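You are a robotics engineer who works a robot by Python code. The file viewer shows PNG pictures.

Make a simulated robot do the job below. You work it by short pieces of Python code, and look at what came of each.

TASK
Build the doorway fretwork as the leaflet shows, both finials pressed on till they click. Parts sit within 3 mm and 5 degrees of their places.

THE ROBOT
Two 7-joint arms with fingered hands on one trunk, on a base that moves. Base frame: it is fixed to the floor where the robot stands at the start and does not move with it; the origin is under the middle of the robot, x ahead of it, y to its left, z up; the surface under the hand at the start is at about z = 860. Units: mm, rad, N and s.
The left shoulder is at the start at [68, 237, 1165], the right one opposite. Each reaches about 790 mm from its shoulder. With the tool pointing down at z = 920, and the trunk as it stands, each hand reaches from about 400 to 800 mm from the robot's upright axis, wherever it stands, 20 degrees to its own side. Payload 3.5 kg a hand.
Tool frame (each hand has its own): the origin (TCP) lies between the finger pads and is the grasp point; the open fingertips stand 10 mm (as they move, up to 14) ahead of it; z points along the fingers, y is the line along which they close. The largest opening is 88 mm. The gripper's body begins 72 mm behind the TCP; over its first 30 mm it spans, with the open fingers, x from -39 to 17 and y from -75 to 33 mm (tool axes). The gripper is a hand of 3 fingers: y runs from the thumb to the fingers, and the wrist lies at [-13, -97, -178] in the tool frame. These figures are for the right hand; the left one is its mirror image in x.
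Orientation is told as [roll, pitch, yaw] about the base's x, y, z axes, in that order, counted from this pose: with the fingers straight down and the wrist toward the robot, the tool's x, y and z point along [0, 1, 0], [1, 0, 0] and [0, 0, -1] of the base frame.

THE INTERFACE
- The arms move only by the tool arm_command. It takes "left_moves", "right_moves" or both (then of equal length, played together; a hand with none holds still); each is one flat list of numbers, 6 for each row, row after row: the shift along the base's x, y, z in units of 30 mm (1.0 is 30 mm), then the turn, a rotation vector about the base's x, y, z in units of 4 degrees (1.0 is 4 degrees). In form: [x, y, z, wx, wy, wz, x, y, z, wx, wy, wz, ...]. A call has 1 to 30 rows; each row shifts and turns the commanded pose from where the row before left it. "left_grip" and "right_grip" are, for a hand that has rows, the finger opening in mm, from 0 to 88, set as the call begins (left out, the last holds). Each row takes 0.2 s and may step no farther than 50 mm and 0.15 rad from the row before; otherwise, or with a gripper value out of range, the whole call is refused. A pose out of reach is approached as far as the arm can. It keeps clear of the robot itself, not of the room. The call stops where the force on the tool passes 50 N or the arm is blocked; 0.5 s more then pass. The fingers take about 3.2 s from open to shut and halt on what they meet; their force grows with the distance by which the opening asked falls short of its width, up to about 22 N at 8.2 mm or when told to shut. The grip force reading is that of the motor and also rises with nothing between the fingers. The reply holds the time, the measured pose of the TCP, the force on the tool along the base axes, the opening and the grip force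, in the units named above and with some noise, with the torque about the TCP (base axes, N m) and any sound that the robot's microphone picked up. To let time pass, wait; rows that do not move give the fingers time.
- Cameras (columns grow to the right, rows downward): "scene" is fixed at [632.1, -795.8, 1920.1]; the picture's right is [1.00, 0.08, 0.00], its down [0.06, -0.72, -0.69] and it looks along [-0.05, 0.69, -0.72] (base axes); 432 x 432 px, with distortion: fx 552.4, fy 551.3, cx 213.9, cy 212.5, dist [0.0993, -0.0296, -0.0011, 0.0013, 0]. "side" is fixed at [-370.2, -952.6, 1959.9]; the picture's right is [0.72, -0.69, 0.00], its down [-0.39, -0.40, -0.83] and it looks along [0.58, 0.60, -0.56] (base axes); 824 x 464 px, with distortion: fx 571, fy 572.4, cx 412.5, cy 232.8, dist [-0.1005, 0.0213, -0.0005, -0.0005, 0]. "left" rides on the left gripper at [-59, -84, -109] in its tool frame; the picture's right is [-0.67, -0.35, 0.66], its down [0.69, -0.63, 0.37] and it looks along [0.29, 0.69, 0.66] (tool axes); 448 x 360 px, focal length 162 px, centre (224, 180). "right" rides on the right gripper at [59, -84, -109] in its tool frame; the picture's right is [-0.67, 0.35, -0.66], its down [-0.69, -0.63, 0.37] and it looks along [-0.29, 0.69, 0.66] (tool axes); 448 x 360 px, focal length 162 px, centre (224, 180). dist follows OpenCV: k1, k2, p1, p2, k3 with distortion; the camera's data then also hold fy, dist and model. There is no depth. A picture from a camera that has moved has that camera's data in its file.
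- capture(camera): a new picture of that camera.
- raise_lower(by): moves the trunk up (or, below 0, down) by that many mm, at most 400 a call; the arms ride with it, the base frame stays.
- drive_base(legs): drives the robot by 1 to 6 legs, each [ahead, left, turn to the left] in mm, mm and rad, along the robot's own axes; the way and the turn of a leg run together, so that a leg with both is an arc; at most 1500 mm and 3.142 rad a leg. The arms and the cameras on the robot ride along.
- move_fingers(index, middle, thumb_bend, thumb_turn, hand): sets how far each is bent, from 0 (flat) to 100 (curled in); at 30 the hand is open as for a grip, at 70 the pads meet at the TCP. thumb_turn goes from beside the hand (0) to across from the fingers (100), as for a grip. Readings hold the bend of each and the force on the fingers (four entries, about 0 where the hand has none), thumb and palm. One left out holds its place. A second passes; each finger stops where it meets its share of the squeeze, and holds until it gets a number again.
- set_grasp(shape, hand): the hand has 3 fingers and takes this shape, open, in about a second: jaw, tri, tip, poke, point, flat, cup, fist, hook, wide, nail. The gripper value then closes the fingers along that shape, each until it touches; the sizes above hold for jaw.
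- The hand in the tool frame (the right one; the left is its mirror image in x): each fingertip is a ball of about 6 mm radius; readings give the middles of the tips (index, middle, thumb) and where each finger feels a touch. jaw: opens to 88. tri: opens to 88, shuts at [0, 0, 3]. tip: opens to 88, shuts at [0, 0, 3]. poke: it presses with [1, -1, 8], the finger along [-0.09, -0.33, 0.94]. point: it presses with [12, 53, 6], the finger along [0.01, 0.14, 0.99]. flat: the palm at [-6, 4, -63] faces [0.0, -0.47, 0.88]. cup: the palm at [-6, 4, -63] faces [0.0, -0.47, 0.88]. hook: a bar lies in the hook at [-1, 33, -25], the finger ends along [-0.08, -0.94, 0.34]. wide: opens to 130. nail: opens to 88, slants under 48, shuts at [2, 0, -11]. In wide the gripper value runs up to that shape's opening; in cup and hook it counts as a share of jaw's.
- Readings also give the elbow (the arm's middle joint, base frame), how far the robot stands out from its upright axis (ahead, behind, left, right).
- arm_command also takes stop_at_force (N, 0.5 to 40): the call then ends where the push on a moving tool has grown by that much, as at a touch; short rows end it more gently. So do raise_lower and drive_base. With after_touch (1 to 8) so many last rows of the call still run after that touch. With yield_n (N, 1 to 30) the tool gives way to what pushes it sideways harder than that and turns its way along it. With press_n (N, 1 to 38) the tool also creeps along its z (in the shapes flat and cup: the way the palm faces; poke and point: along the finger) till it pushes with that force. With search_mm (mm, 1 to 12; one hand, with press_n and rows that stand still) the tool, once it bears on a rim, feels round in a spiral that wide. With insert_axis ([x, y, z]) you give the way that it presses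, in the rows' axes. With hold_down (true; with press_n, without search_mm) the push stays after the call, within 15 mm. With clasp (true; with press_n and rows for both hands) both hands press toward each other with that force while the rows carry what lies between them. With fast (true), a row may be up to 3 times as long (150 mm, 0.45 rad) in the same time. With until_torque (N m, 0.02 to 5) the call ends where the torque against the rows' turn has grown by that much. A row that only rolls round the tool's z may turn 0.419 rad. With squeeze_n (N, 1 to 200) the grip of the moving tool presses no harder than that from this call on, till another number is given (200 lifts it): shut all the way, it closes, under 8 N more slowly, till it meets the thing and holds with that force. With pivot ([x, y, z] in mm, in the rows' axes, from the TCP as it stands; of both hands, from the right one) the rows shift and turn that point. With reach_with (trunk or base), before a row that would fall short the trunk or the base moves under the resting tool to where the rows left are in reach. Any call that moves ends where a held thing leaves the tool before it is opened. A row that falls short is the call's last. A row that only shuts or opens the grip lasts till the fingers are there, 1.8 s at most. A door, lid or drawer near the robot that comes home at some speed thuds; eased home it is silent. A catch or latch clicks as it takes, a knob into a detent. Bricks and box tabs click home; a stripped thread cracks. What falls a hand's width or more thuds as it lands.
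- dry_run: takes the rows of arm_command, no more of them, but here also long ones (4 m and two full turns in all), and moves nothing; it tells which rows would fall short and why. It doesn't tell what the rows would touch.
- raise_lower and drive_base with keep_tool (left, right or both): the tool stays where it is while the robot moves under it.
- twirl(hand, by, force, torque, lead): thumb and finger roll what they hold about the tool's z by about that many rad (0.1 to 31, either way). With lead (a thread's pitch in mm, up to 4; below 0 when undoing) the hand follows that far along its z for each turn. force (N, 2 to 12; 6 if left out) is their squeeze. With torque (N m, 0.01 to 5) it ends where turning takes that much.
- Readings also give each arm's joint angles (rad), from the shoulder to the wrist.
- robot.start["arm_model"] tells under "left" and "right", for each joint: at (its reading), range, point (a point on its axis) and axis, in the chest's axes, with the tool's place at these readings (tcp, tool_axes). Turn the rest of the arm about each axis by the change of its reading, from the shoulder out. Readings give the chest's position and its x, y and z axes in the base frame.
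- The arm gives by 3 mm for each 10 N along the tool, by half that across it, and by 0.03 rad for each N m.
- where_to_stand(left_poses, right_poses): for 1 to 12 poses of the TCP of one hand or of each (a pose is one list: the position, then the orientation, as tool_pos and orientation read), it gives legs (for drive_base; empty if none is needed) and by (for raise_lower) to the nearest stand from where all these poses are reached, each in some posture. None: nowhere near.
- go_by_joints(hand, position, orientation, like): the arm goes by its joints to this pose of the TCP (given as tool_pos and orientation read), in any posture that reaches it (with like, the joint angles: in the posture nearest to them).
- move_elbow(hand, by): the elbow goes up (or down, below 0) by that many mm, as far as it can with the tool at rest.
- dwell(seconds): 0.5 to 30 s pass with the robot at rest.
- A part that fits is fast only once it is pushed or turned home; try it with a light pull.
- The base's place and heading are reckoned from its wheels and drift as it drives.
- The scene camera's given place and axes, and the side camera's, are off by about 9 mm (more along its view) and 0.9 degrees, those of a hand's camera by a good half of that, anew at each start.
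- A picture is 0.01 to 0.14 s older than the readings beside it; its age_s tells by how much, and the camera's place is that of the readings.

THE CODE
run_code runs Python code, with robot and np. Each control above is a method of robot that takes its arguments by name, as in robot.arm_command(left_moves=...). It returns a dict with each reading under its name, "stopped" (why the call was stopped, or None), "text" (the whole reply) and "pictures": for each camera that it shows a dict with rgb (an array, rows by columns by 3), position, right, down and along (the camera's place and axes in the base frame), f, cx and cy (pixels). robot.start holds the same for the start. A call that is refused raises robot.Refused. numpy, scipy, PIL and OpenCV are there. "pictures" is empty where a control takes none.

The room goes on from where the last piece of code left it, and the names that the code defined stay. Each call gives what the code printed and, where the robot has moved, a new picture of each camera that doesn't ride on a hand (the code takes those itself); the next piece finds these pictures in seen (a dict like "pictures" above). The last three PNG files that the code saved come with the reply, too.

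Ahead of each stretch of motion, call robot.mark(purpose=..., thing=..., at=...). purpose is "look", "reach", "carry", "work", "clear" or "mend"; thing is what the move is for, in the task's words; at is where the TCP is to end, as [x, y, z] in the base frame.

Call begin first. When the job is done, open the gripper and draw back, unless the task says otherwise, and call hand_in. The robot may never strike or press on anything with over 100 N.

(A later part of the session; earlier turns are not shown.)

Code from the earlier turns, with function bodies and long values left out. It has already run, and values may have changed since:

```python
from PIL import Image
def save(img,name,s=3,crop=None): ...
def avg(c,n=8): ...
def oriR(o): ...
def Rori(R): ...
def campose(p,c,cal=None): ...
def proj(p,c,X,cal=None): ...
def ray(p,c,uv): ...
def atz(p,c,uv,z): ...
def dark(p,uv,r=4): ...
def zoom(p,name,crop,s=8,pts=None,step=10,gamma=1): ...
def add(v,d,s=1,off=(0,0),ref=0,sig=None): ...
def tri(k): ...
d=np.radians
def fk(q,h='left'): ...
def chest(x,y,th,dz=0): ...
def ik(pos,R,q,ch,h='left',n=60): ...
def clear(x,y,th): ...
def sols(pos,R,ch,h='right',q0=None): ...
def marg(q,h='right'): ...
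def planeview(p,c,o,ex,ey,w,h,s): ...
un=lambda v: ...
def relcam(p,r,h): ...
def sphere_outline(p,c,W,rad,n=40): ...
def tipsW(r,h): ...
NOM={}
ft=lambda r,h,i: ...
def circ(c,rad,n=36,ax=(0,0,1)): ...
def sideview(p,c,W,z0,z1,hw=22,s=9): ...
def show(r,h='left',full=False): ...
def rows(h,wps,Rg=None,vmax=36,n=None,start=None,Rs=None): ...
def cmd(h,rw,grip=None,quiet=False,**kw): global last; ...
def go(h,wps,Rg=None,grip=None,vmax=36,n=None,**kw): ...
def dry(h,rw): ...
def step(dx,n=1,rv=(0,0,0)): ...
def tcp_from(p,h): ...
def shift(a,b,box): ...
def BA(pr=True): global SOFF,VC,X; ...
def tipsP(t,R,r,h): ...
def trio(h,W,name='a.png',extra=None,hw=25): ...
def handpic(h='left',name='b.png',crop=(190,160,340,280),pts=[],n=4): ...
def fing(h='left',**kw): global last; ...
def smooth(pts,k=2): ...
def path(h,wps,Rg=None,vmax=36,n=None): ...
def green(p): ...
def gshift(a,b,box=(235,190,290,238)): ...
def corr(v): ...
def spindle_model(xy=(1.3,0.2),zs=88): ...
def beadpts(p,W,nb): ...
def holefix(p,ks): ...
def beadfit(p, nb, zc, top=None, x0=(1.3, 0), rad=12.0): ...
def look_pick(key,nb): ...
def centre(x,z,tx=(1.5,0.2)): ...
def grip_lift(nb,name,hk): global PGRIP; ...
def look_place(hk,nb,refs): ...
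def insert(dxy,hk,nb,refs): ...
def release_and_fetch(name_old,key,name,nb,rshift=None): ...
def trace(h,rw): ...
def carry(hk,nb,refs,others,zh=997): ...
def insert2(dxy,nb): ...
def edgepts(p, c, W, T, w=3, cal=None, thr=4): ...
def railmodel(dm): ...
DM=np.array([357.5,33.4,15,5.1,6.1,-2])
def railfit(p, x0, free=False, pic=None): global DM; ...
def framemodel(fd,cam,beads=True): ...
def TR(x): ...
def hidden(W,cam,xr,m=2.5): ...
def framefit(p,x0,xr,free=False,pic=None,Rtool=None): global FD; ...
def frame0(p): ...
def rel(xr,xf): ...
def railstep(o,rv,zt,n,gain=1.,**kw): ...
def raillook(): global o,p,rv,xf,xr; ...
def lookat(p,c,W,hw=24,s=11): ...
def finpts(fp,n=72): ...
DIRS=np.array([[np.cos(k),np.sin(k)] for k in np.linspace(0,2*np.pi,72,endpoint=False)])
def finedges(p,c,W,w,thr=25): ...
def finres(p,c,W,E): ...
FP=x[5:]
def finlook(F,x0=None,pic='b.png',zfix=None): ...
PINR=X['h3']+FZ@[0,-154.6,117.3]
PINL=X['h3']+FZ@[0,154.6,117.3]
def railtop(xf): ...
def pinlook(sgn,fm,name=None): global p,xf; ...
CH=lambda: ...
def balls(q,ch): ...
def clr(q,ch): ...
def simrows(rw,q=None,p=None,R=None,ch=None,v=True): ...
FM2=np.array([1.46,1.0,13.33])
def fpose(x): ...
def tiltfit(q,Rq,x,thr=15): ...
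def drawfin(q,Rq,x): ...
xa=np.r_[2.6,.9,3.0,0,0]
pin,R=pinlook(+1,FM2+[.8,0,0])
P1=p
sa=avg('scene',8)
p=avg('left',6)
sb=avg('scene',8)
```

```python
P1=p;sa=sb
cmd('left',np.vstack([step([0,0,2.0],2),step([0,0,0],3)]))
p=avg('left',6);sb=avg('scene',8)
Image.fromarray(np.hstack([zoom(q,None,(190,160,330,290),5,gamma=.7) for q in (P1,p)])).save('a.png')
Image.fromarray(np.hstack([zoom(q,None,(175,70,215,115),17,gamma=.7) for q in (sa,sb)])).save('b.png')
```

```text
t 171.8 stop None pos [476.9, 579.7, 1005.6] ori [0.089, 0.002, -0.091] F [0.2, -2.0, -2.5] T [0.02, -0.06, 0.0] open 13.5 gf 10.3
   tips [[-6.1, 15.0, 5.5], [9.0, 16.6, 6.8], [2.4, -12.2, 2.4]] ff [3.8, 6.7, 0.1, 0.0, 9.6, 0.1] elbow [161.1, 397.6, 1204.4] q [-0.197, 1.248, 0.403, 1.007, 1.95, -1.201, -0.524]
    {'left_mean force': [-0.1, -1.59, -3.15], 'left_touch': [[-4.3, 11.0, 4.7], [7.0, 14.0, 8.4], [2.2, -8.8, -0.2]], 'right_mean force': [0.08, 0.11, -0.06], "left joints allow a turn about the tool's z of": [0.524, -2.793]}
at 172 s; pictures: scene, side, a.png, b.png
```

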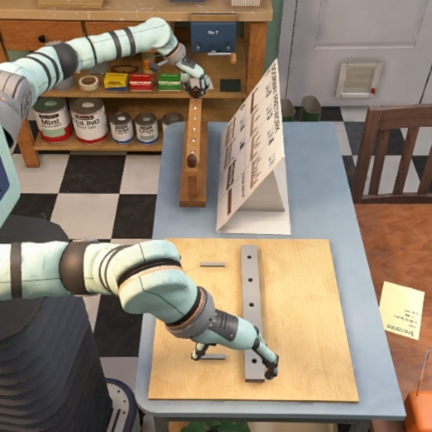

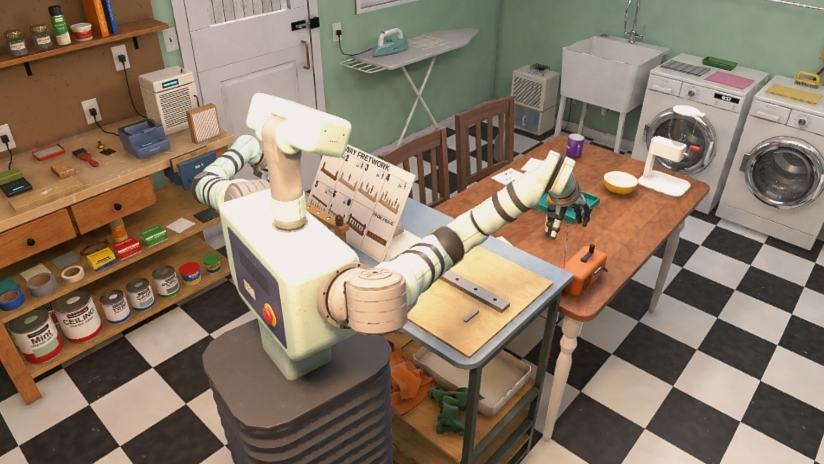

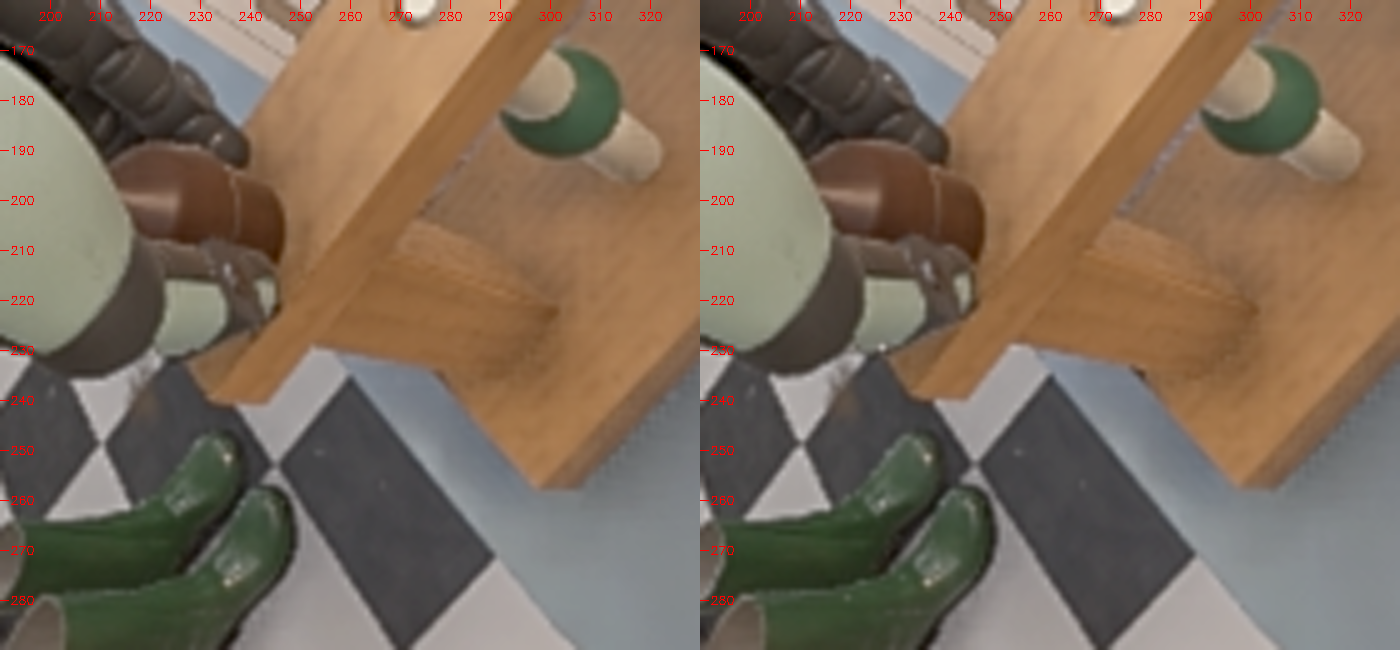

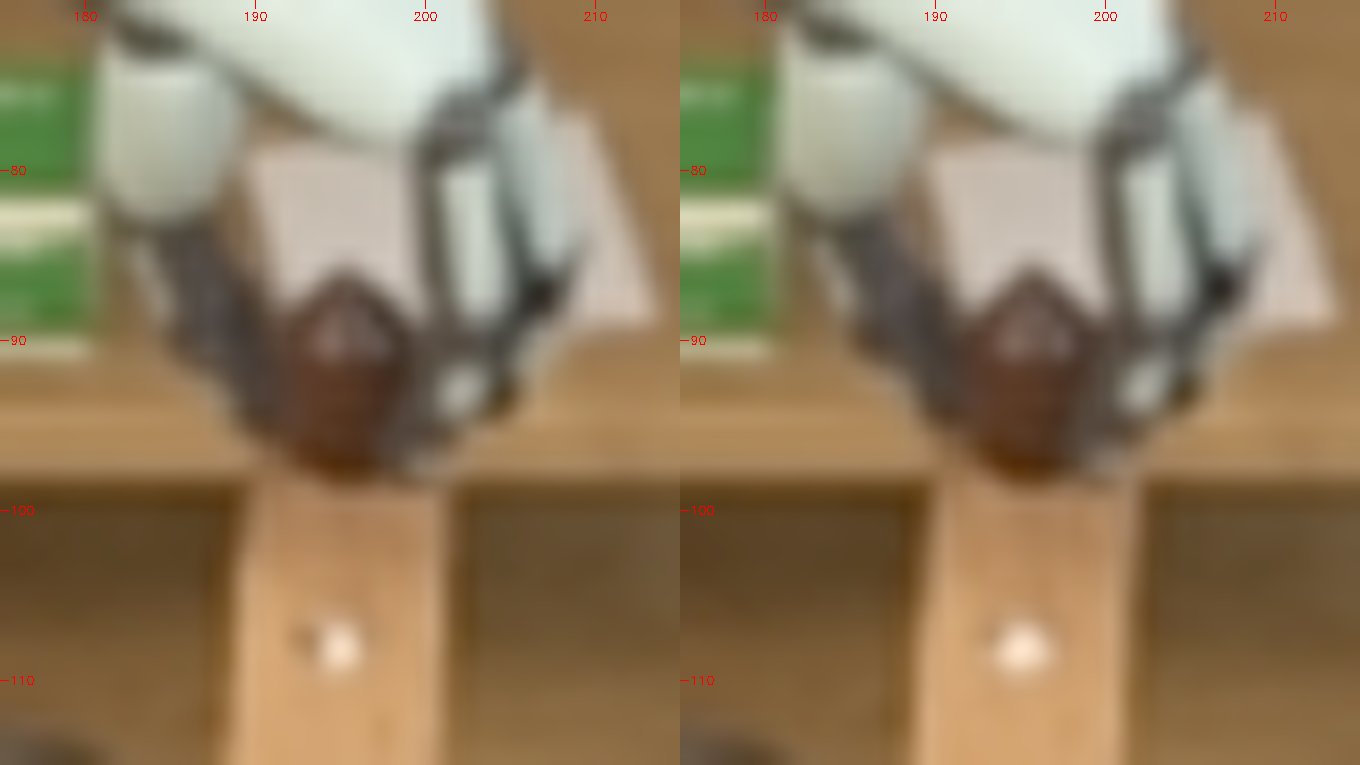

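```python
robot.mark(purpose='clear',thing='finished doorway fretwork',at=[385,510,1115])
cmd('left',step([0,0,-1.2],1),grip=46,squeeze_n=200)
PSEAT2=avg('left',8);TS2=tcp_from(PSEAT2,'left')
_=zoom(PSEAT2,'b.png',(190,160,330,290),7,gamma=.7)
rw=path('left',[[478,581,1085],[385,510,1115]],oriR([0,0,d(-5)]))
simrows(rw);dry('left',rw)
```

```text
t 172.4 stop None pos [475.9, 580.6, 1005.2] ori [0.089, 0.002, -0.091] F [-1.1, 0.6, -1.6] T [-0.01, 0.0, 0.0] open 11.2 gf 0.1
   tips [[-5.6, 15.7, 5.0], [8.2, 17.9, 6.7], [2.2, -15.7, 3.0]] ff [0.1, 0.4, 0.0, 0.0, 1.1, 0.1] elbow [161.1, 397.6, 1204.4] q [-0.197, 1.248, 0.401, 1.005, 1.95, -1.203, -0.524]
    {'left_touch': [None, [5.9, 15.3, 8.8], [3.0, -10.0, 0.1]], "left joints allow a turn about the tool's z of": [0.524, -2.793]}
[ 476.  581. 1017.] [ 5.  0. -5.] e 0.0 elb [ 162.  400. 1207.] m 0.9 [(151, 'hand'), (74, 'hand')]
[ 477.  581. 1040.] [ 4.  0. -5.] e 0.0 elb [ 162.  403. 1219.] m 0.86 [(162, 'hand'), (97, 'hand')]
[ 472.  577. 1069.] [ 3.  0. -5.] e 0.0 elb [ 154.  407. 1235.] m 0.8 [(180, 'hand'), (126, 'hand')]
[ 455.  563. 1089.] [ 3.  0. -5.] e 0.0 elb [ 127.  409. 1247.] m 0.71 [(205, 'hand'), (145, 'hand')]
[ 433.  546. 1100.] [ 2.  0. -5.] e 0.0 elb [  96.  407. 1252.] m 0.54 [(230, 'hand'), (157, 'hand')]
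[ 409.  529. 1107.] [ 1.  0. -5.] e 0.0 elb [  67.  403. 1253.] m 0.41 [(255, 'hand'), (169, 'hand')]
[ 392.  515. 1113.] [ 0.  0. -5.] e 0.0 elb [  47.  398. 1253.] m 0.34 [(273, 'hand'), (179, 'hand')]
[ 385.  510. 1115.] [ 0.  0. -5.] e 0.001 elb [  39.  396. 1253.] m 0.31 [(280, 'hand'), (184, 'hand')]
every row is in reach
left fingertips at the last pose, as now bent (base frame): [[413.0, 501.0, 1111.0], [415.0, 516.0, 1111.0], [357.0, 513.0, 1112.0]]
at 173 s; pictures: scene, side, b.png
```

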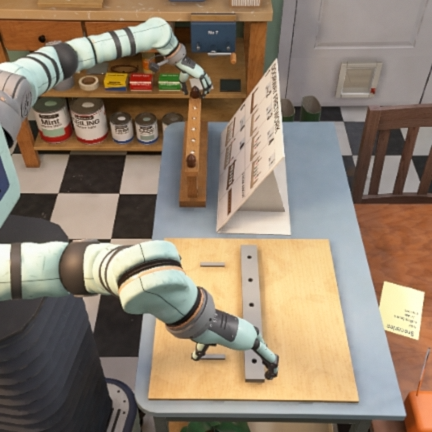

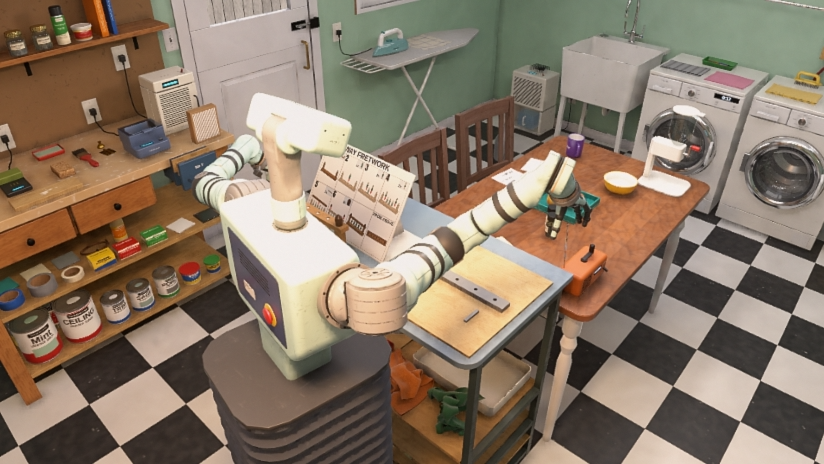

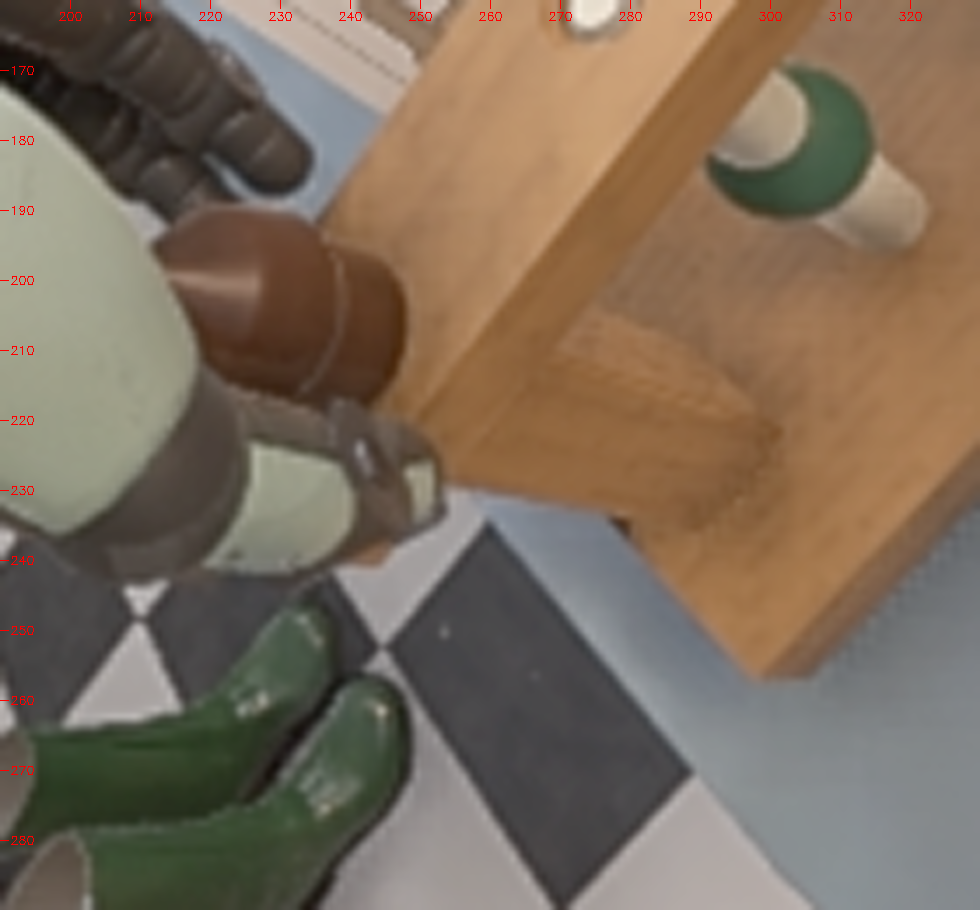

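```python
r=robot.capture(camera='left');print(r.get('left_opening'),r.get('left_fingertips'),r.get('left_finger forces'))
cmd('left',rw,grip=70)
p=avg('left',12);S=avg('scene',12);S2=avg('side',8)
_=zoom(p,'a.png',(0,0,448,360),3,step=50,gamma=.8)
_=zoom(S,'b.png',(140,50,300,260),6,gamma=.8)
```

```text
None None None
t 174.9 stop None pos [386.5, 510.8, 1115.1] ori [0.0, -0.001, -0.086] F [0.6, 0.4, -0.1] T [-0.01, -0.04, 0.01] open 70.1 gf 0.1
   tips [[-4.9, 41.1, 3.7], [8.6, 41.1, 2.4], [-0.9, -41.2, 3.5]] ff [0.1, 0.0, 0.0, 0.0, 0.0, 0.1] elbow [39.6, 391.1, 1251.1] q [-0.827, 1.183, 0.998, 1.599, 2.105, -1.393, -0.124]
    {"left joints allow a turn about the tool's z of": [1.047, -2.269]}
at 175 s; pictures: scene, side, a.png, b.png
```

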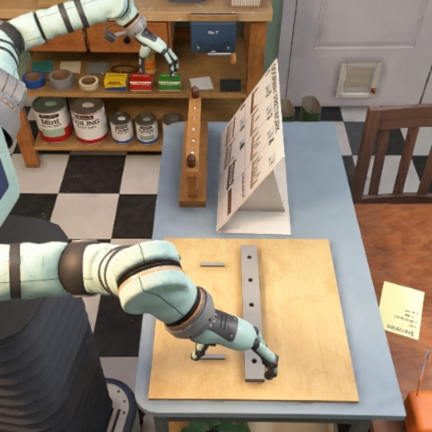

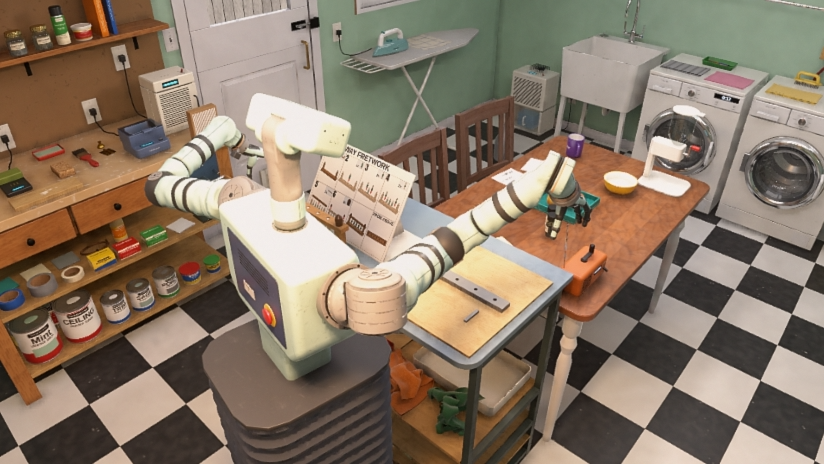

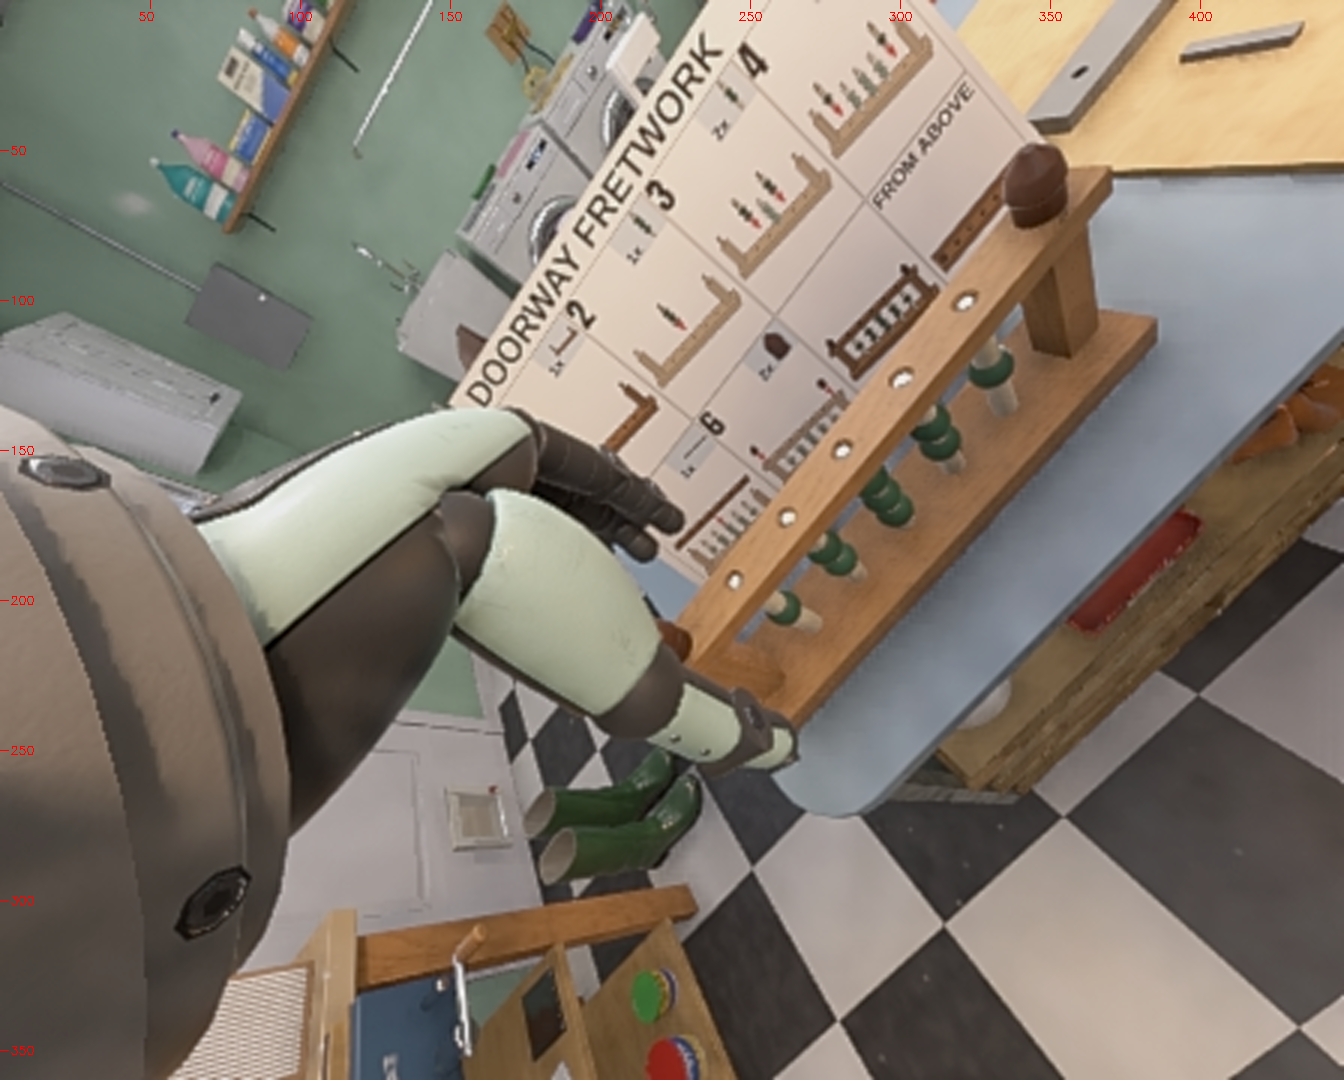

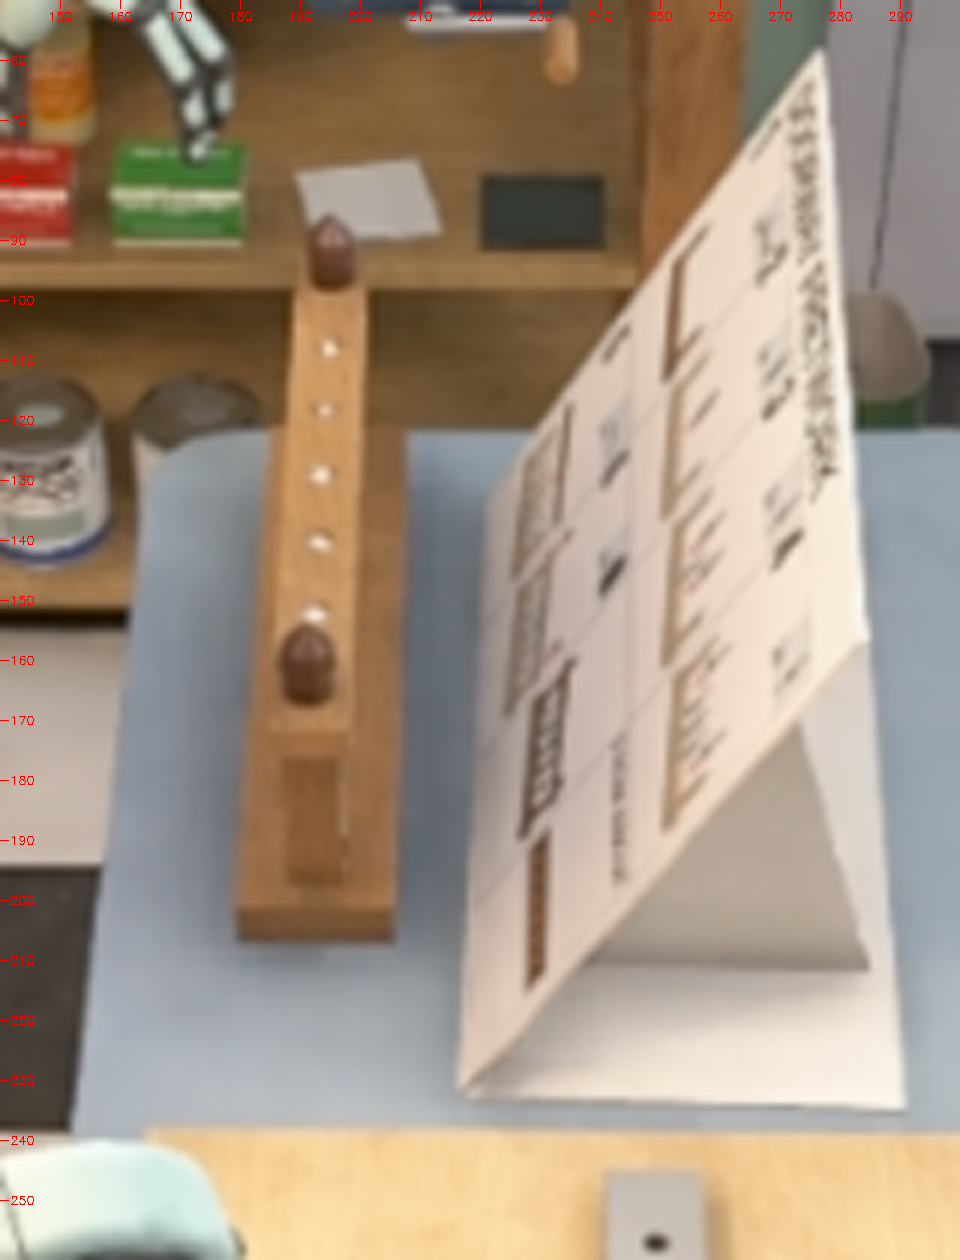

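```python
def seat(q,sgn,crop,s):
    x0=frame0(q);xf=framefit(q,x0,railtop(x0));xf=framefit(q,xf,railtop(xf));tf,Rf=TR(xf)
    uv=proj(NOM['left'],'left',(finpts(FP)+[0,sgn*154.6,105.7])@Rf.T+tf);t,R=TR(railtop(xf))
    return zoom(q,None,crop,s,pts=list(uv[(uv@DIRS.T).argmax(0)])+list(proj(NOM['left'],'left',railmodel(DM)[0]@R.T+t)),gamma=.7)
Image.fromarray(np.hstack([seat(p,-1,(322,38,377,93),12),seat(PSEAT2,+1,(203,178,258,233),12)])).save('a.png')
pts=[]
for P_ in(PINL,PINR):
    uv=proj(S,'scene',finpts(FP)+P_-[0,0,11.6]);pts+=list(uv[(uv@DIRS.T).argmax(0)])
Image.fromarray(np.hstack([zoom(S,None,(181,77,211,107),22,pts=pts,gamma=.7),zoom(S,None,(177,147,207,177),22,pts=pts,gamma=.7)])).save('b.png')
s0=robot.start['pictures']['scene']
Image.fromarray(np.hstack([zoom(q,None,(110,30,432,432),2,step=50) for q in(s0,S)])).save('c.png')
```

```text
frame in tool [-72.64 108.45 229.96] deg [-0.36  0.04  8.58] n 118 med 0.1 sd [0.11 0.21 0.4 ] [0.13 0.17 0.08]
frame in tool [-72.65 108.47 229.99] deg [-0.37  0.05  8.58] n 117 med 0.1 sd [0.11 0.21 0.41] [0.13 0.17 0.08]
frame in tool [-159.11   26.07  106.14] deg [-4.96  0.14  9.05] n 70 med 0.1 sd [0.08 0.09 0.21] [0.1  0.13 0.05]
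frame in tool [-159.11   26.07  106.14] deg [-4.96  0.14  9.05] n 70 med 0.1 sd [0.08 0.09 0.21] [0.1  0.13 0.05]
at 175 s; pictures: a.png, b.png, c.png
```

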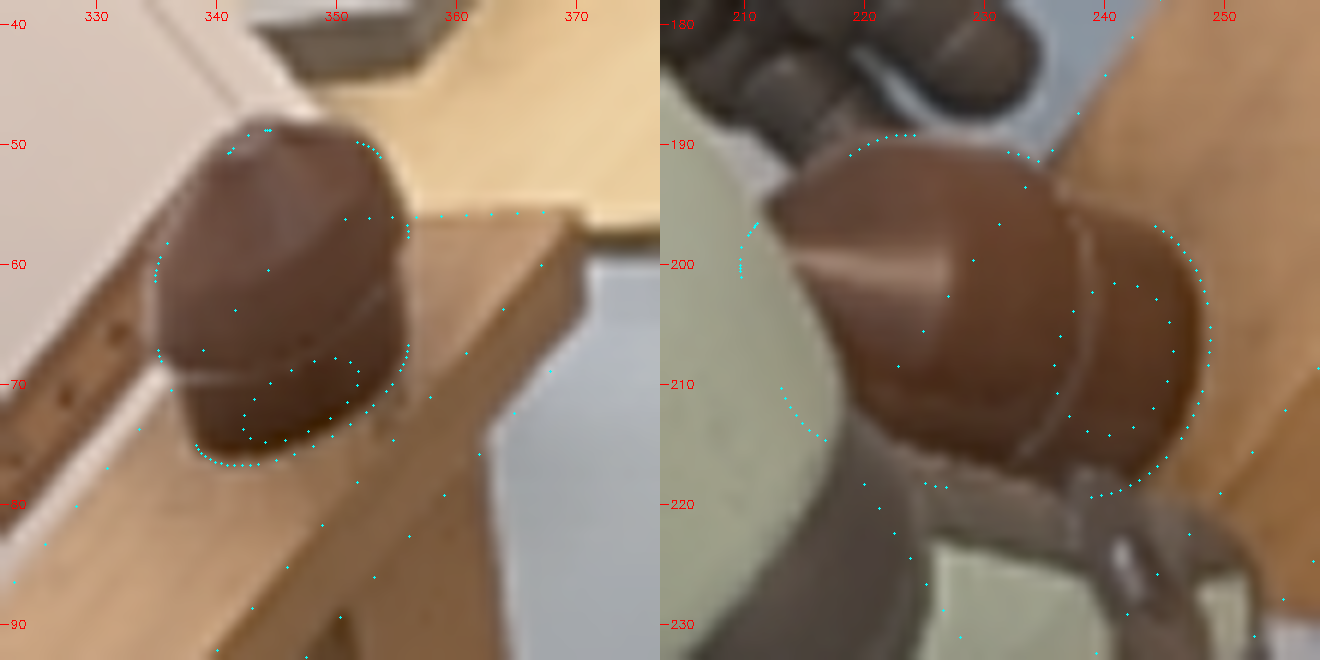

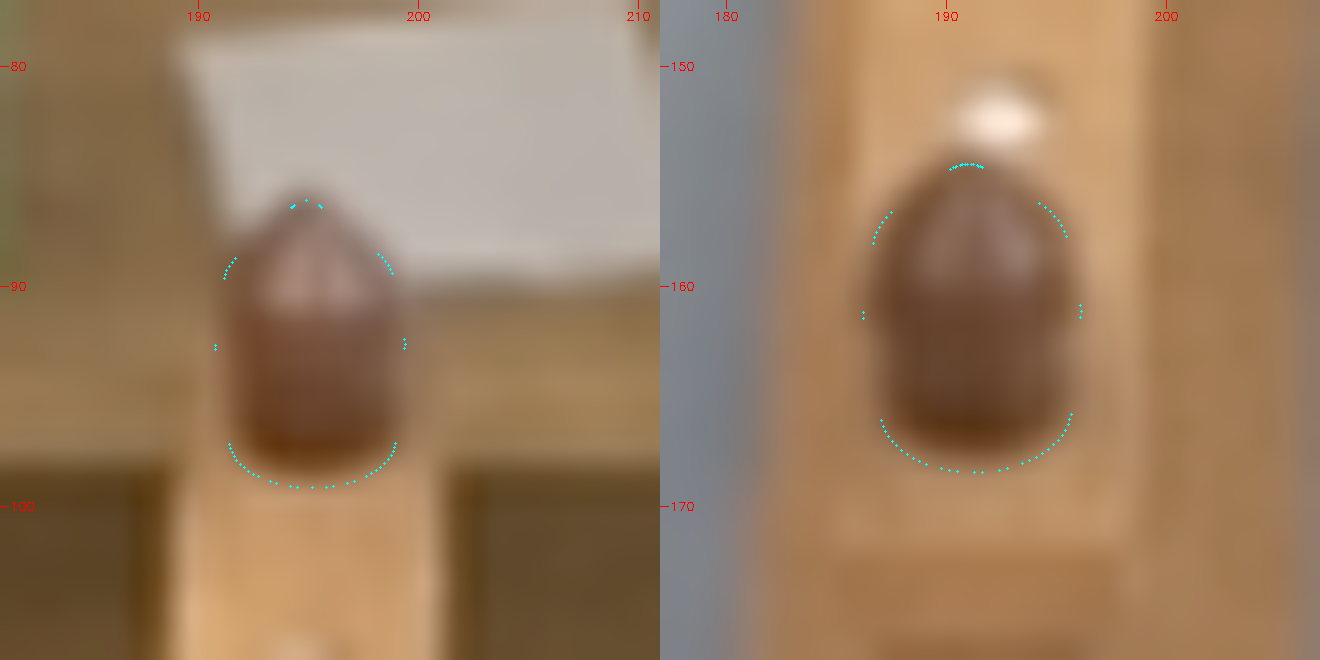

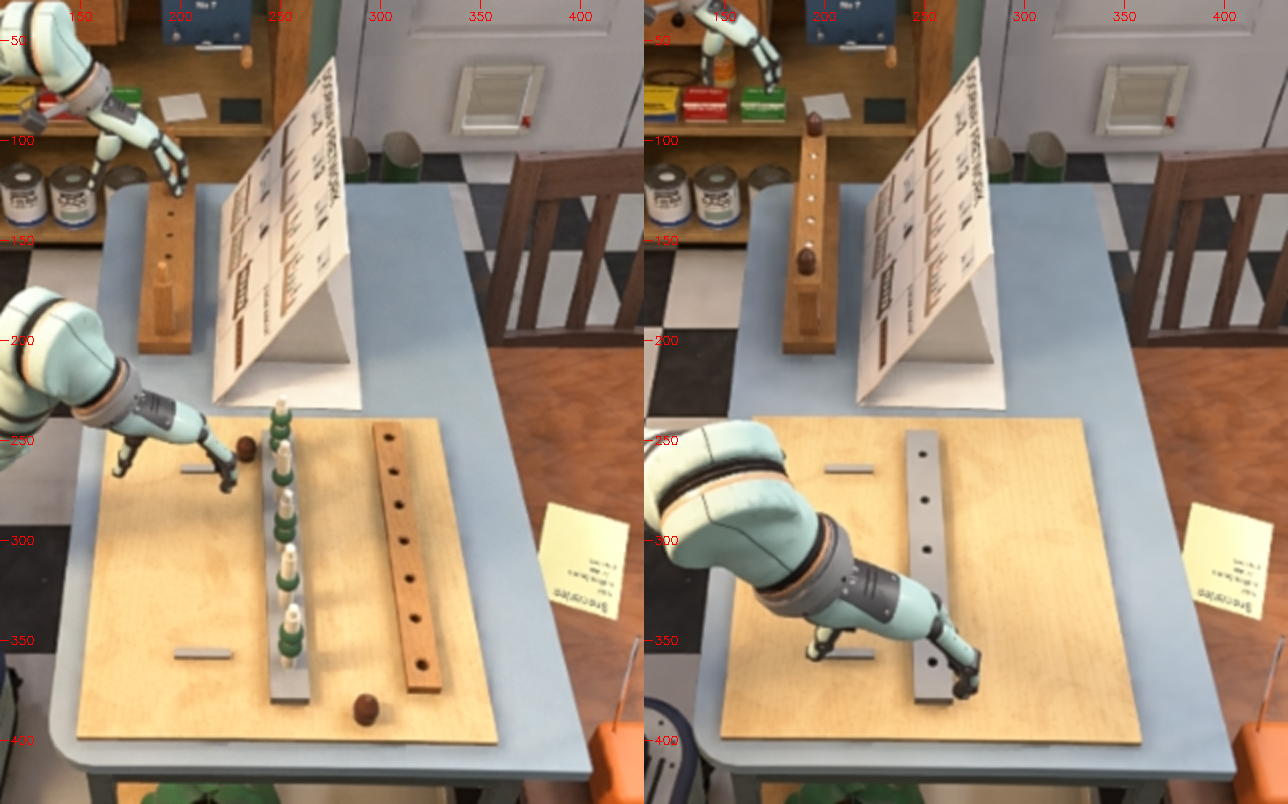

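Request:
hand_in()

```text
Handed in.
```

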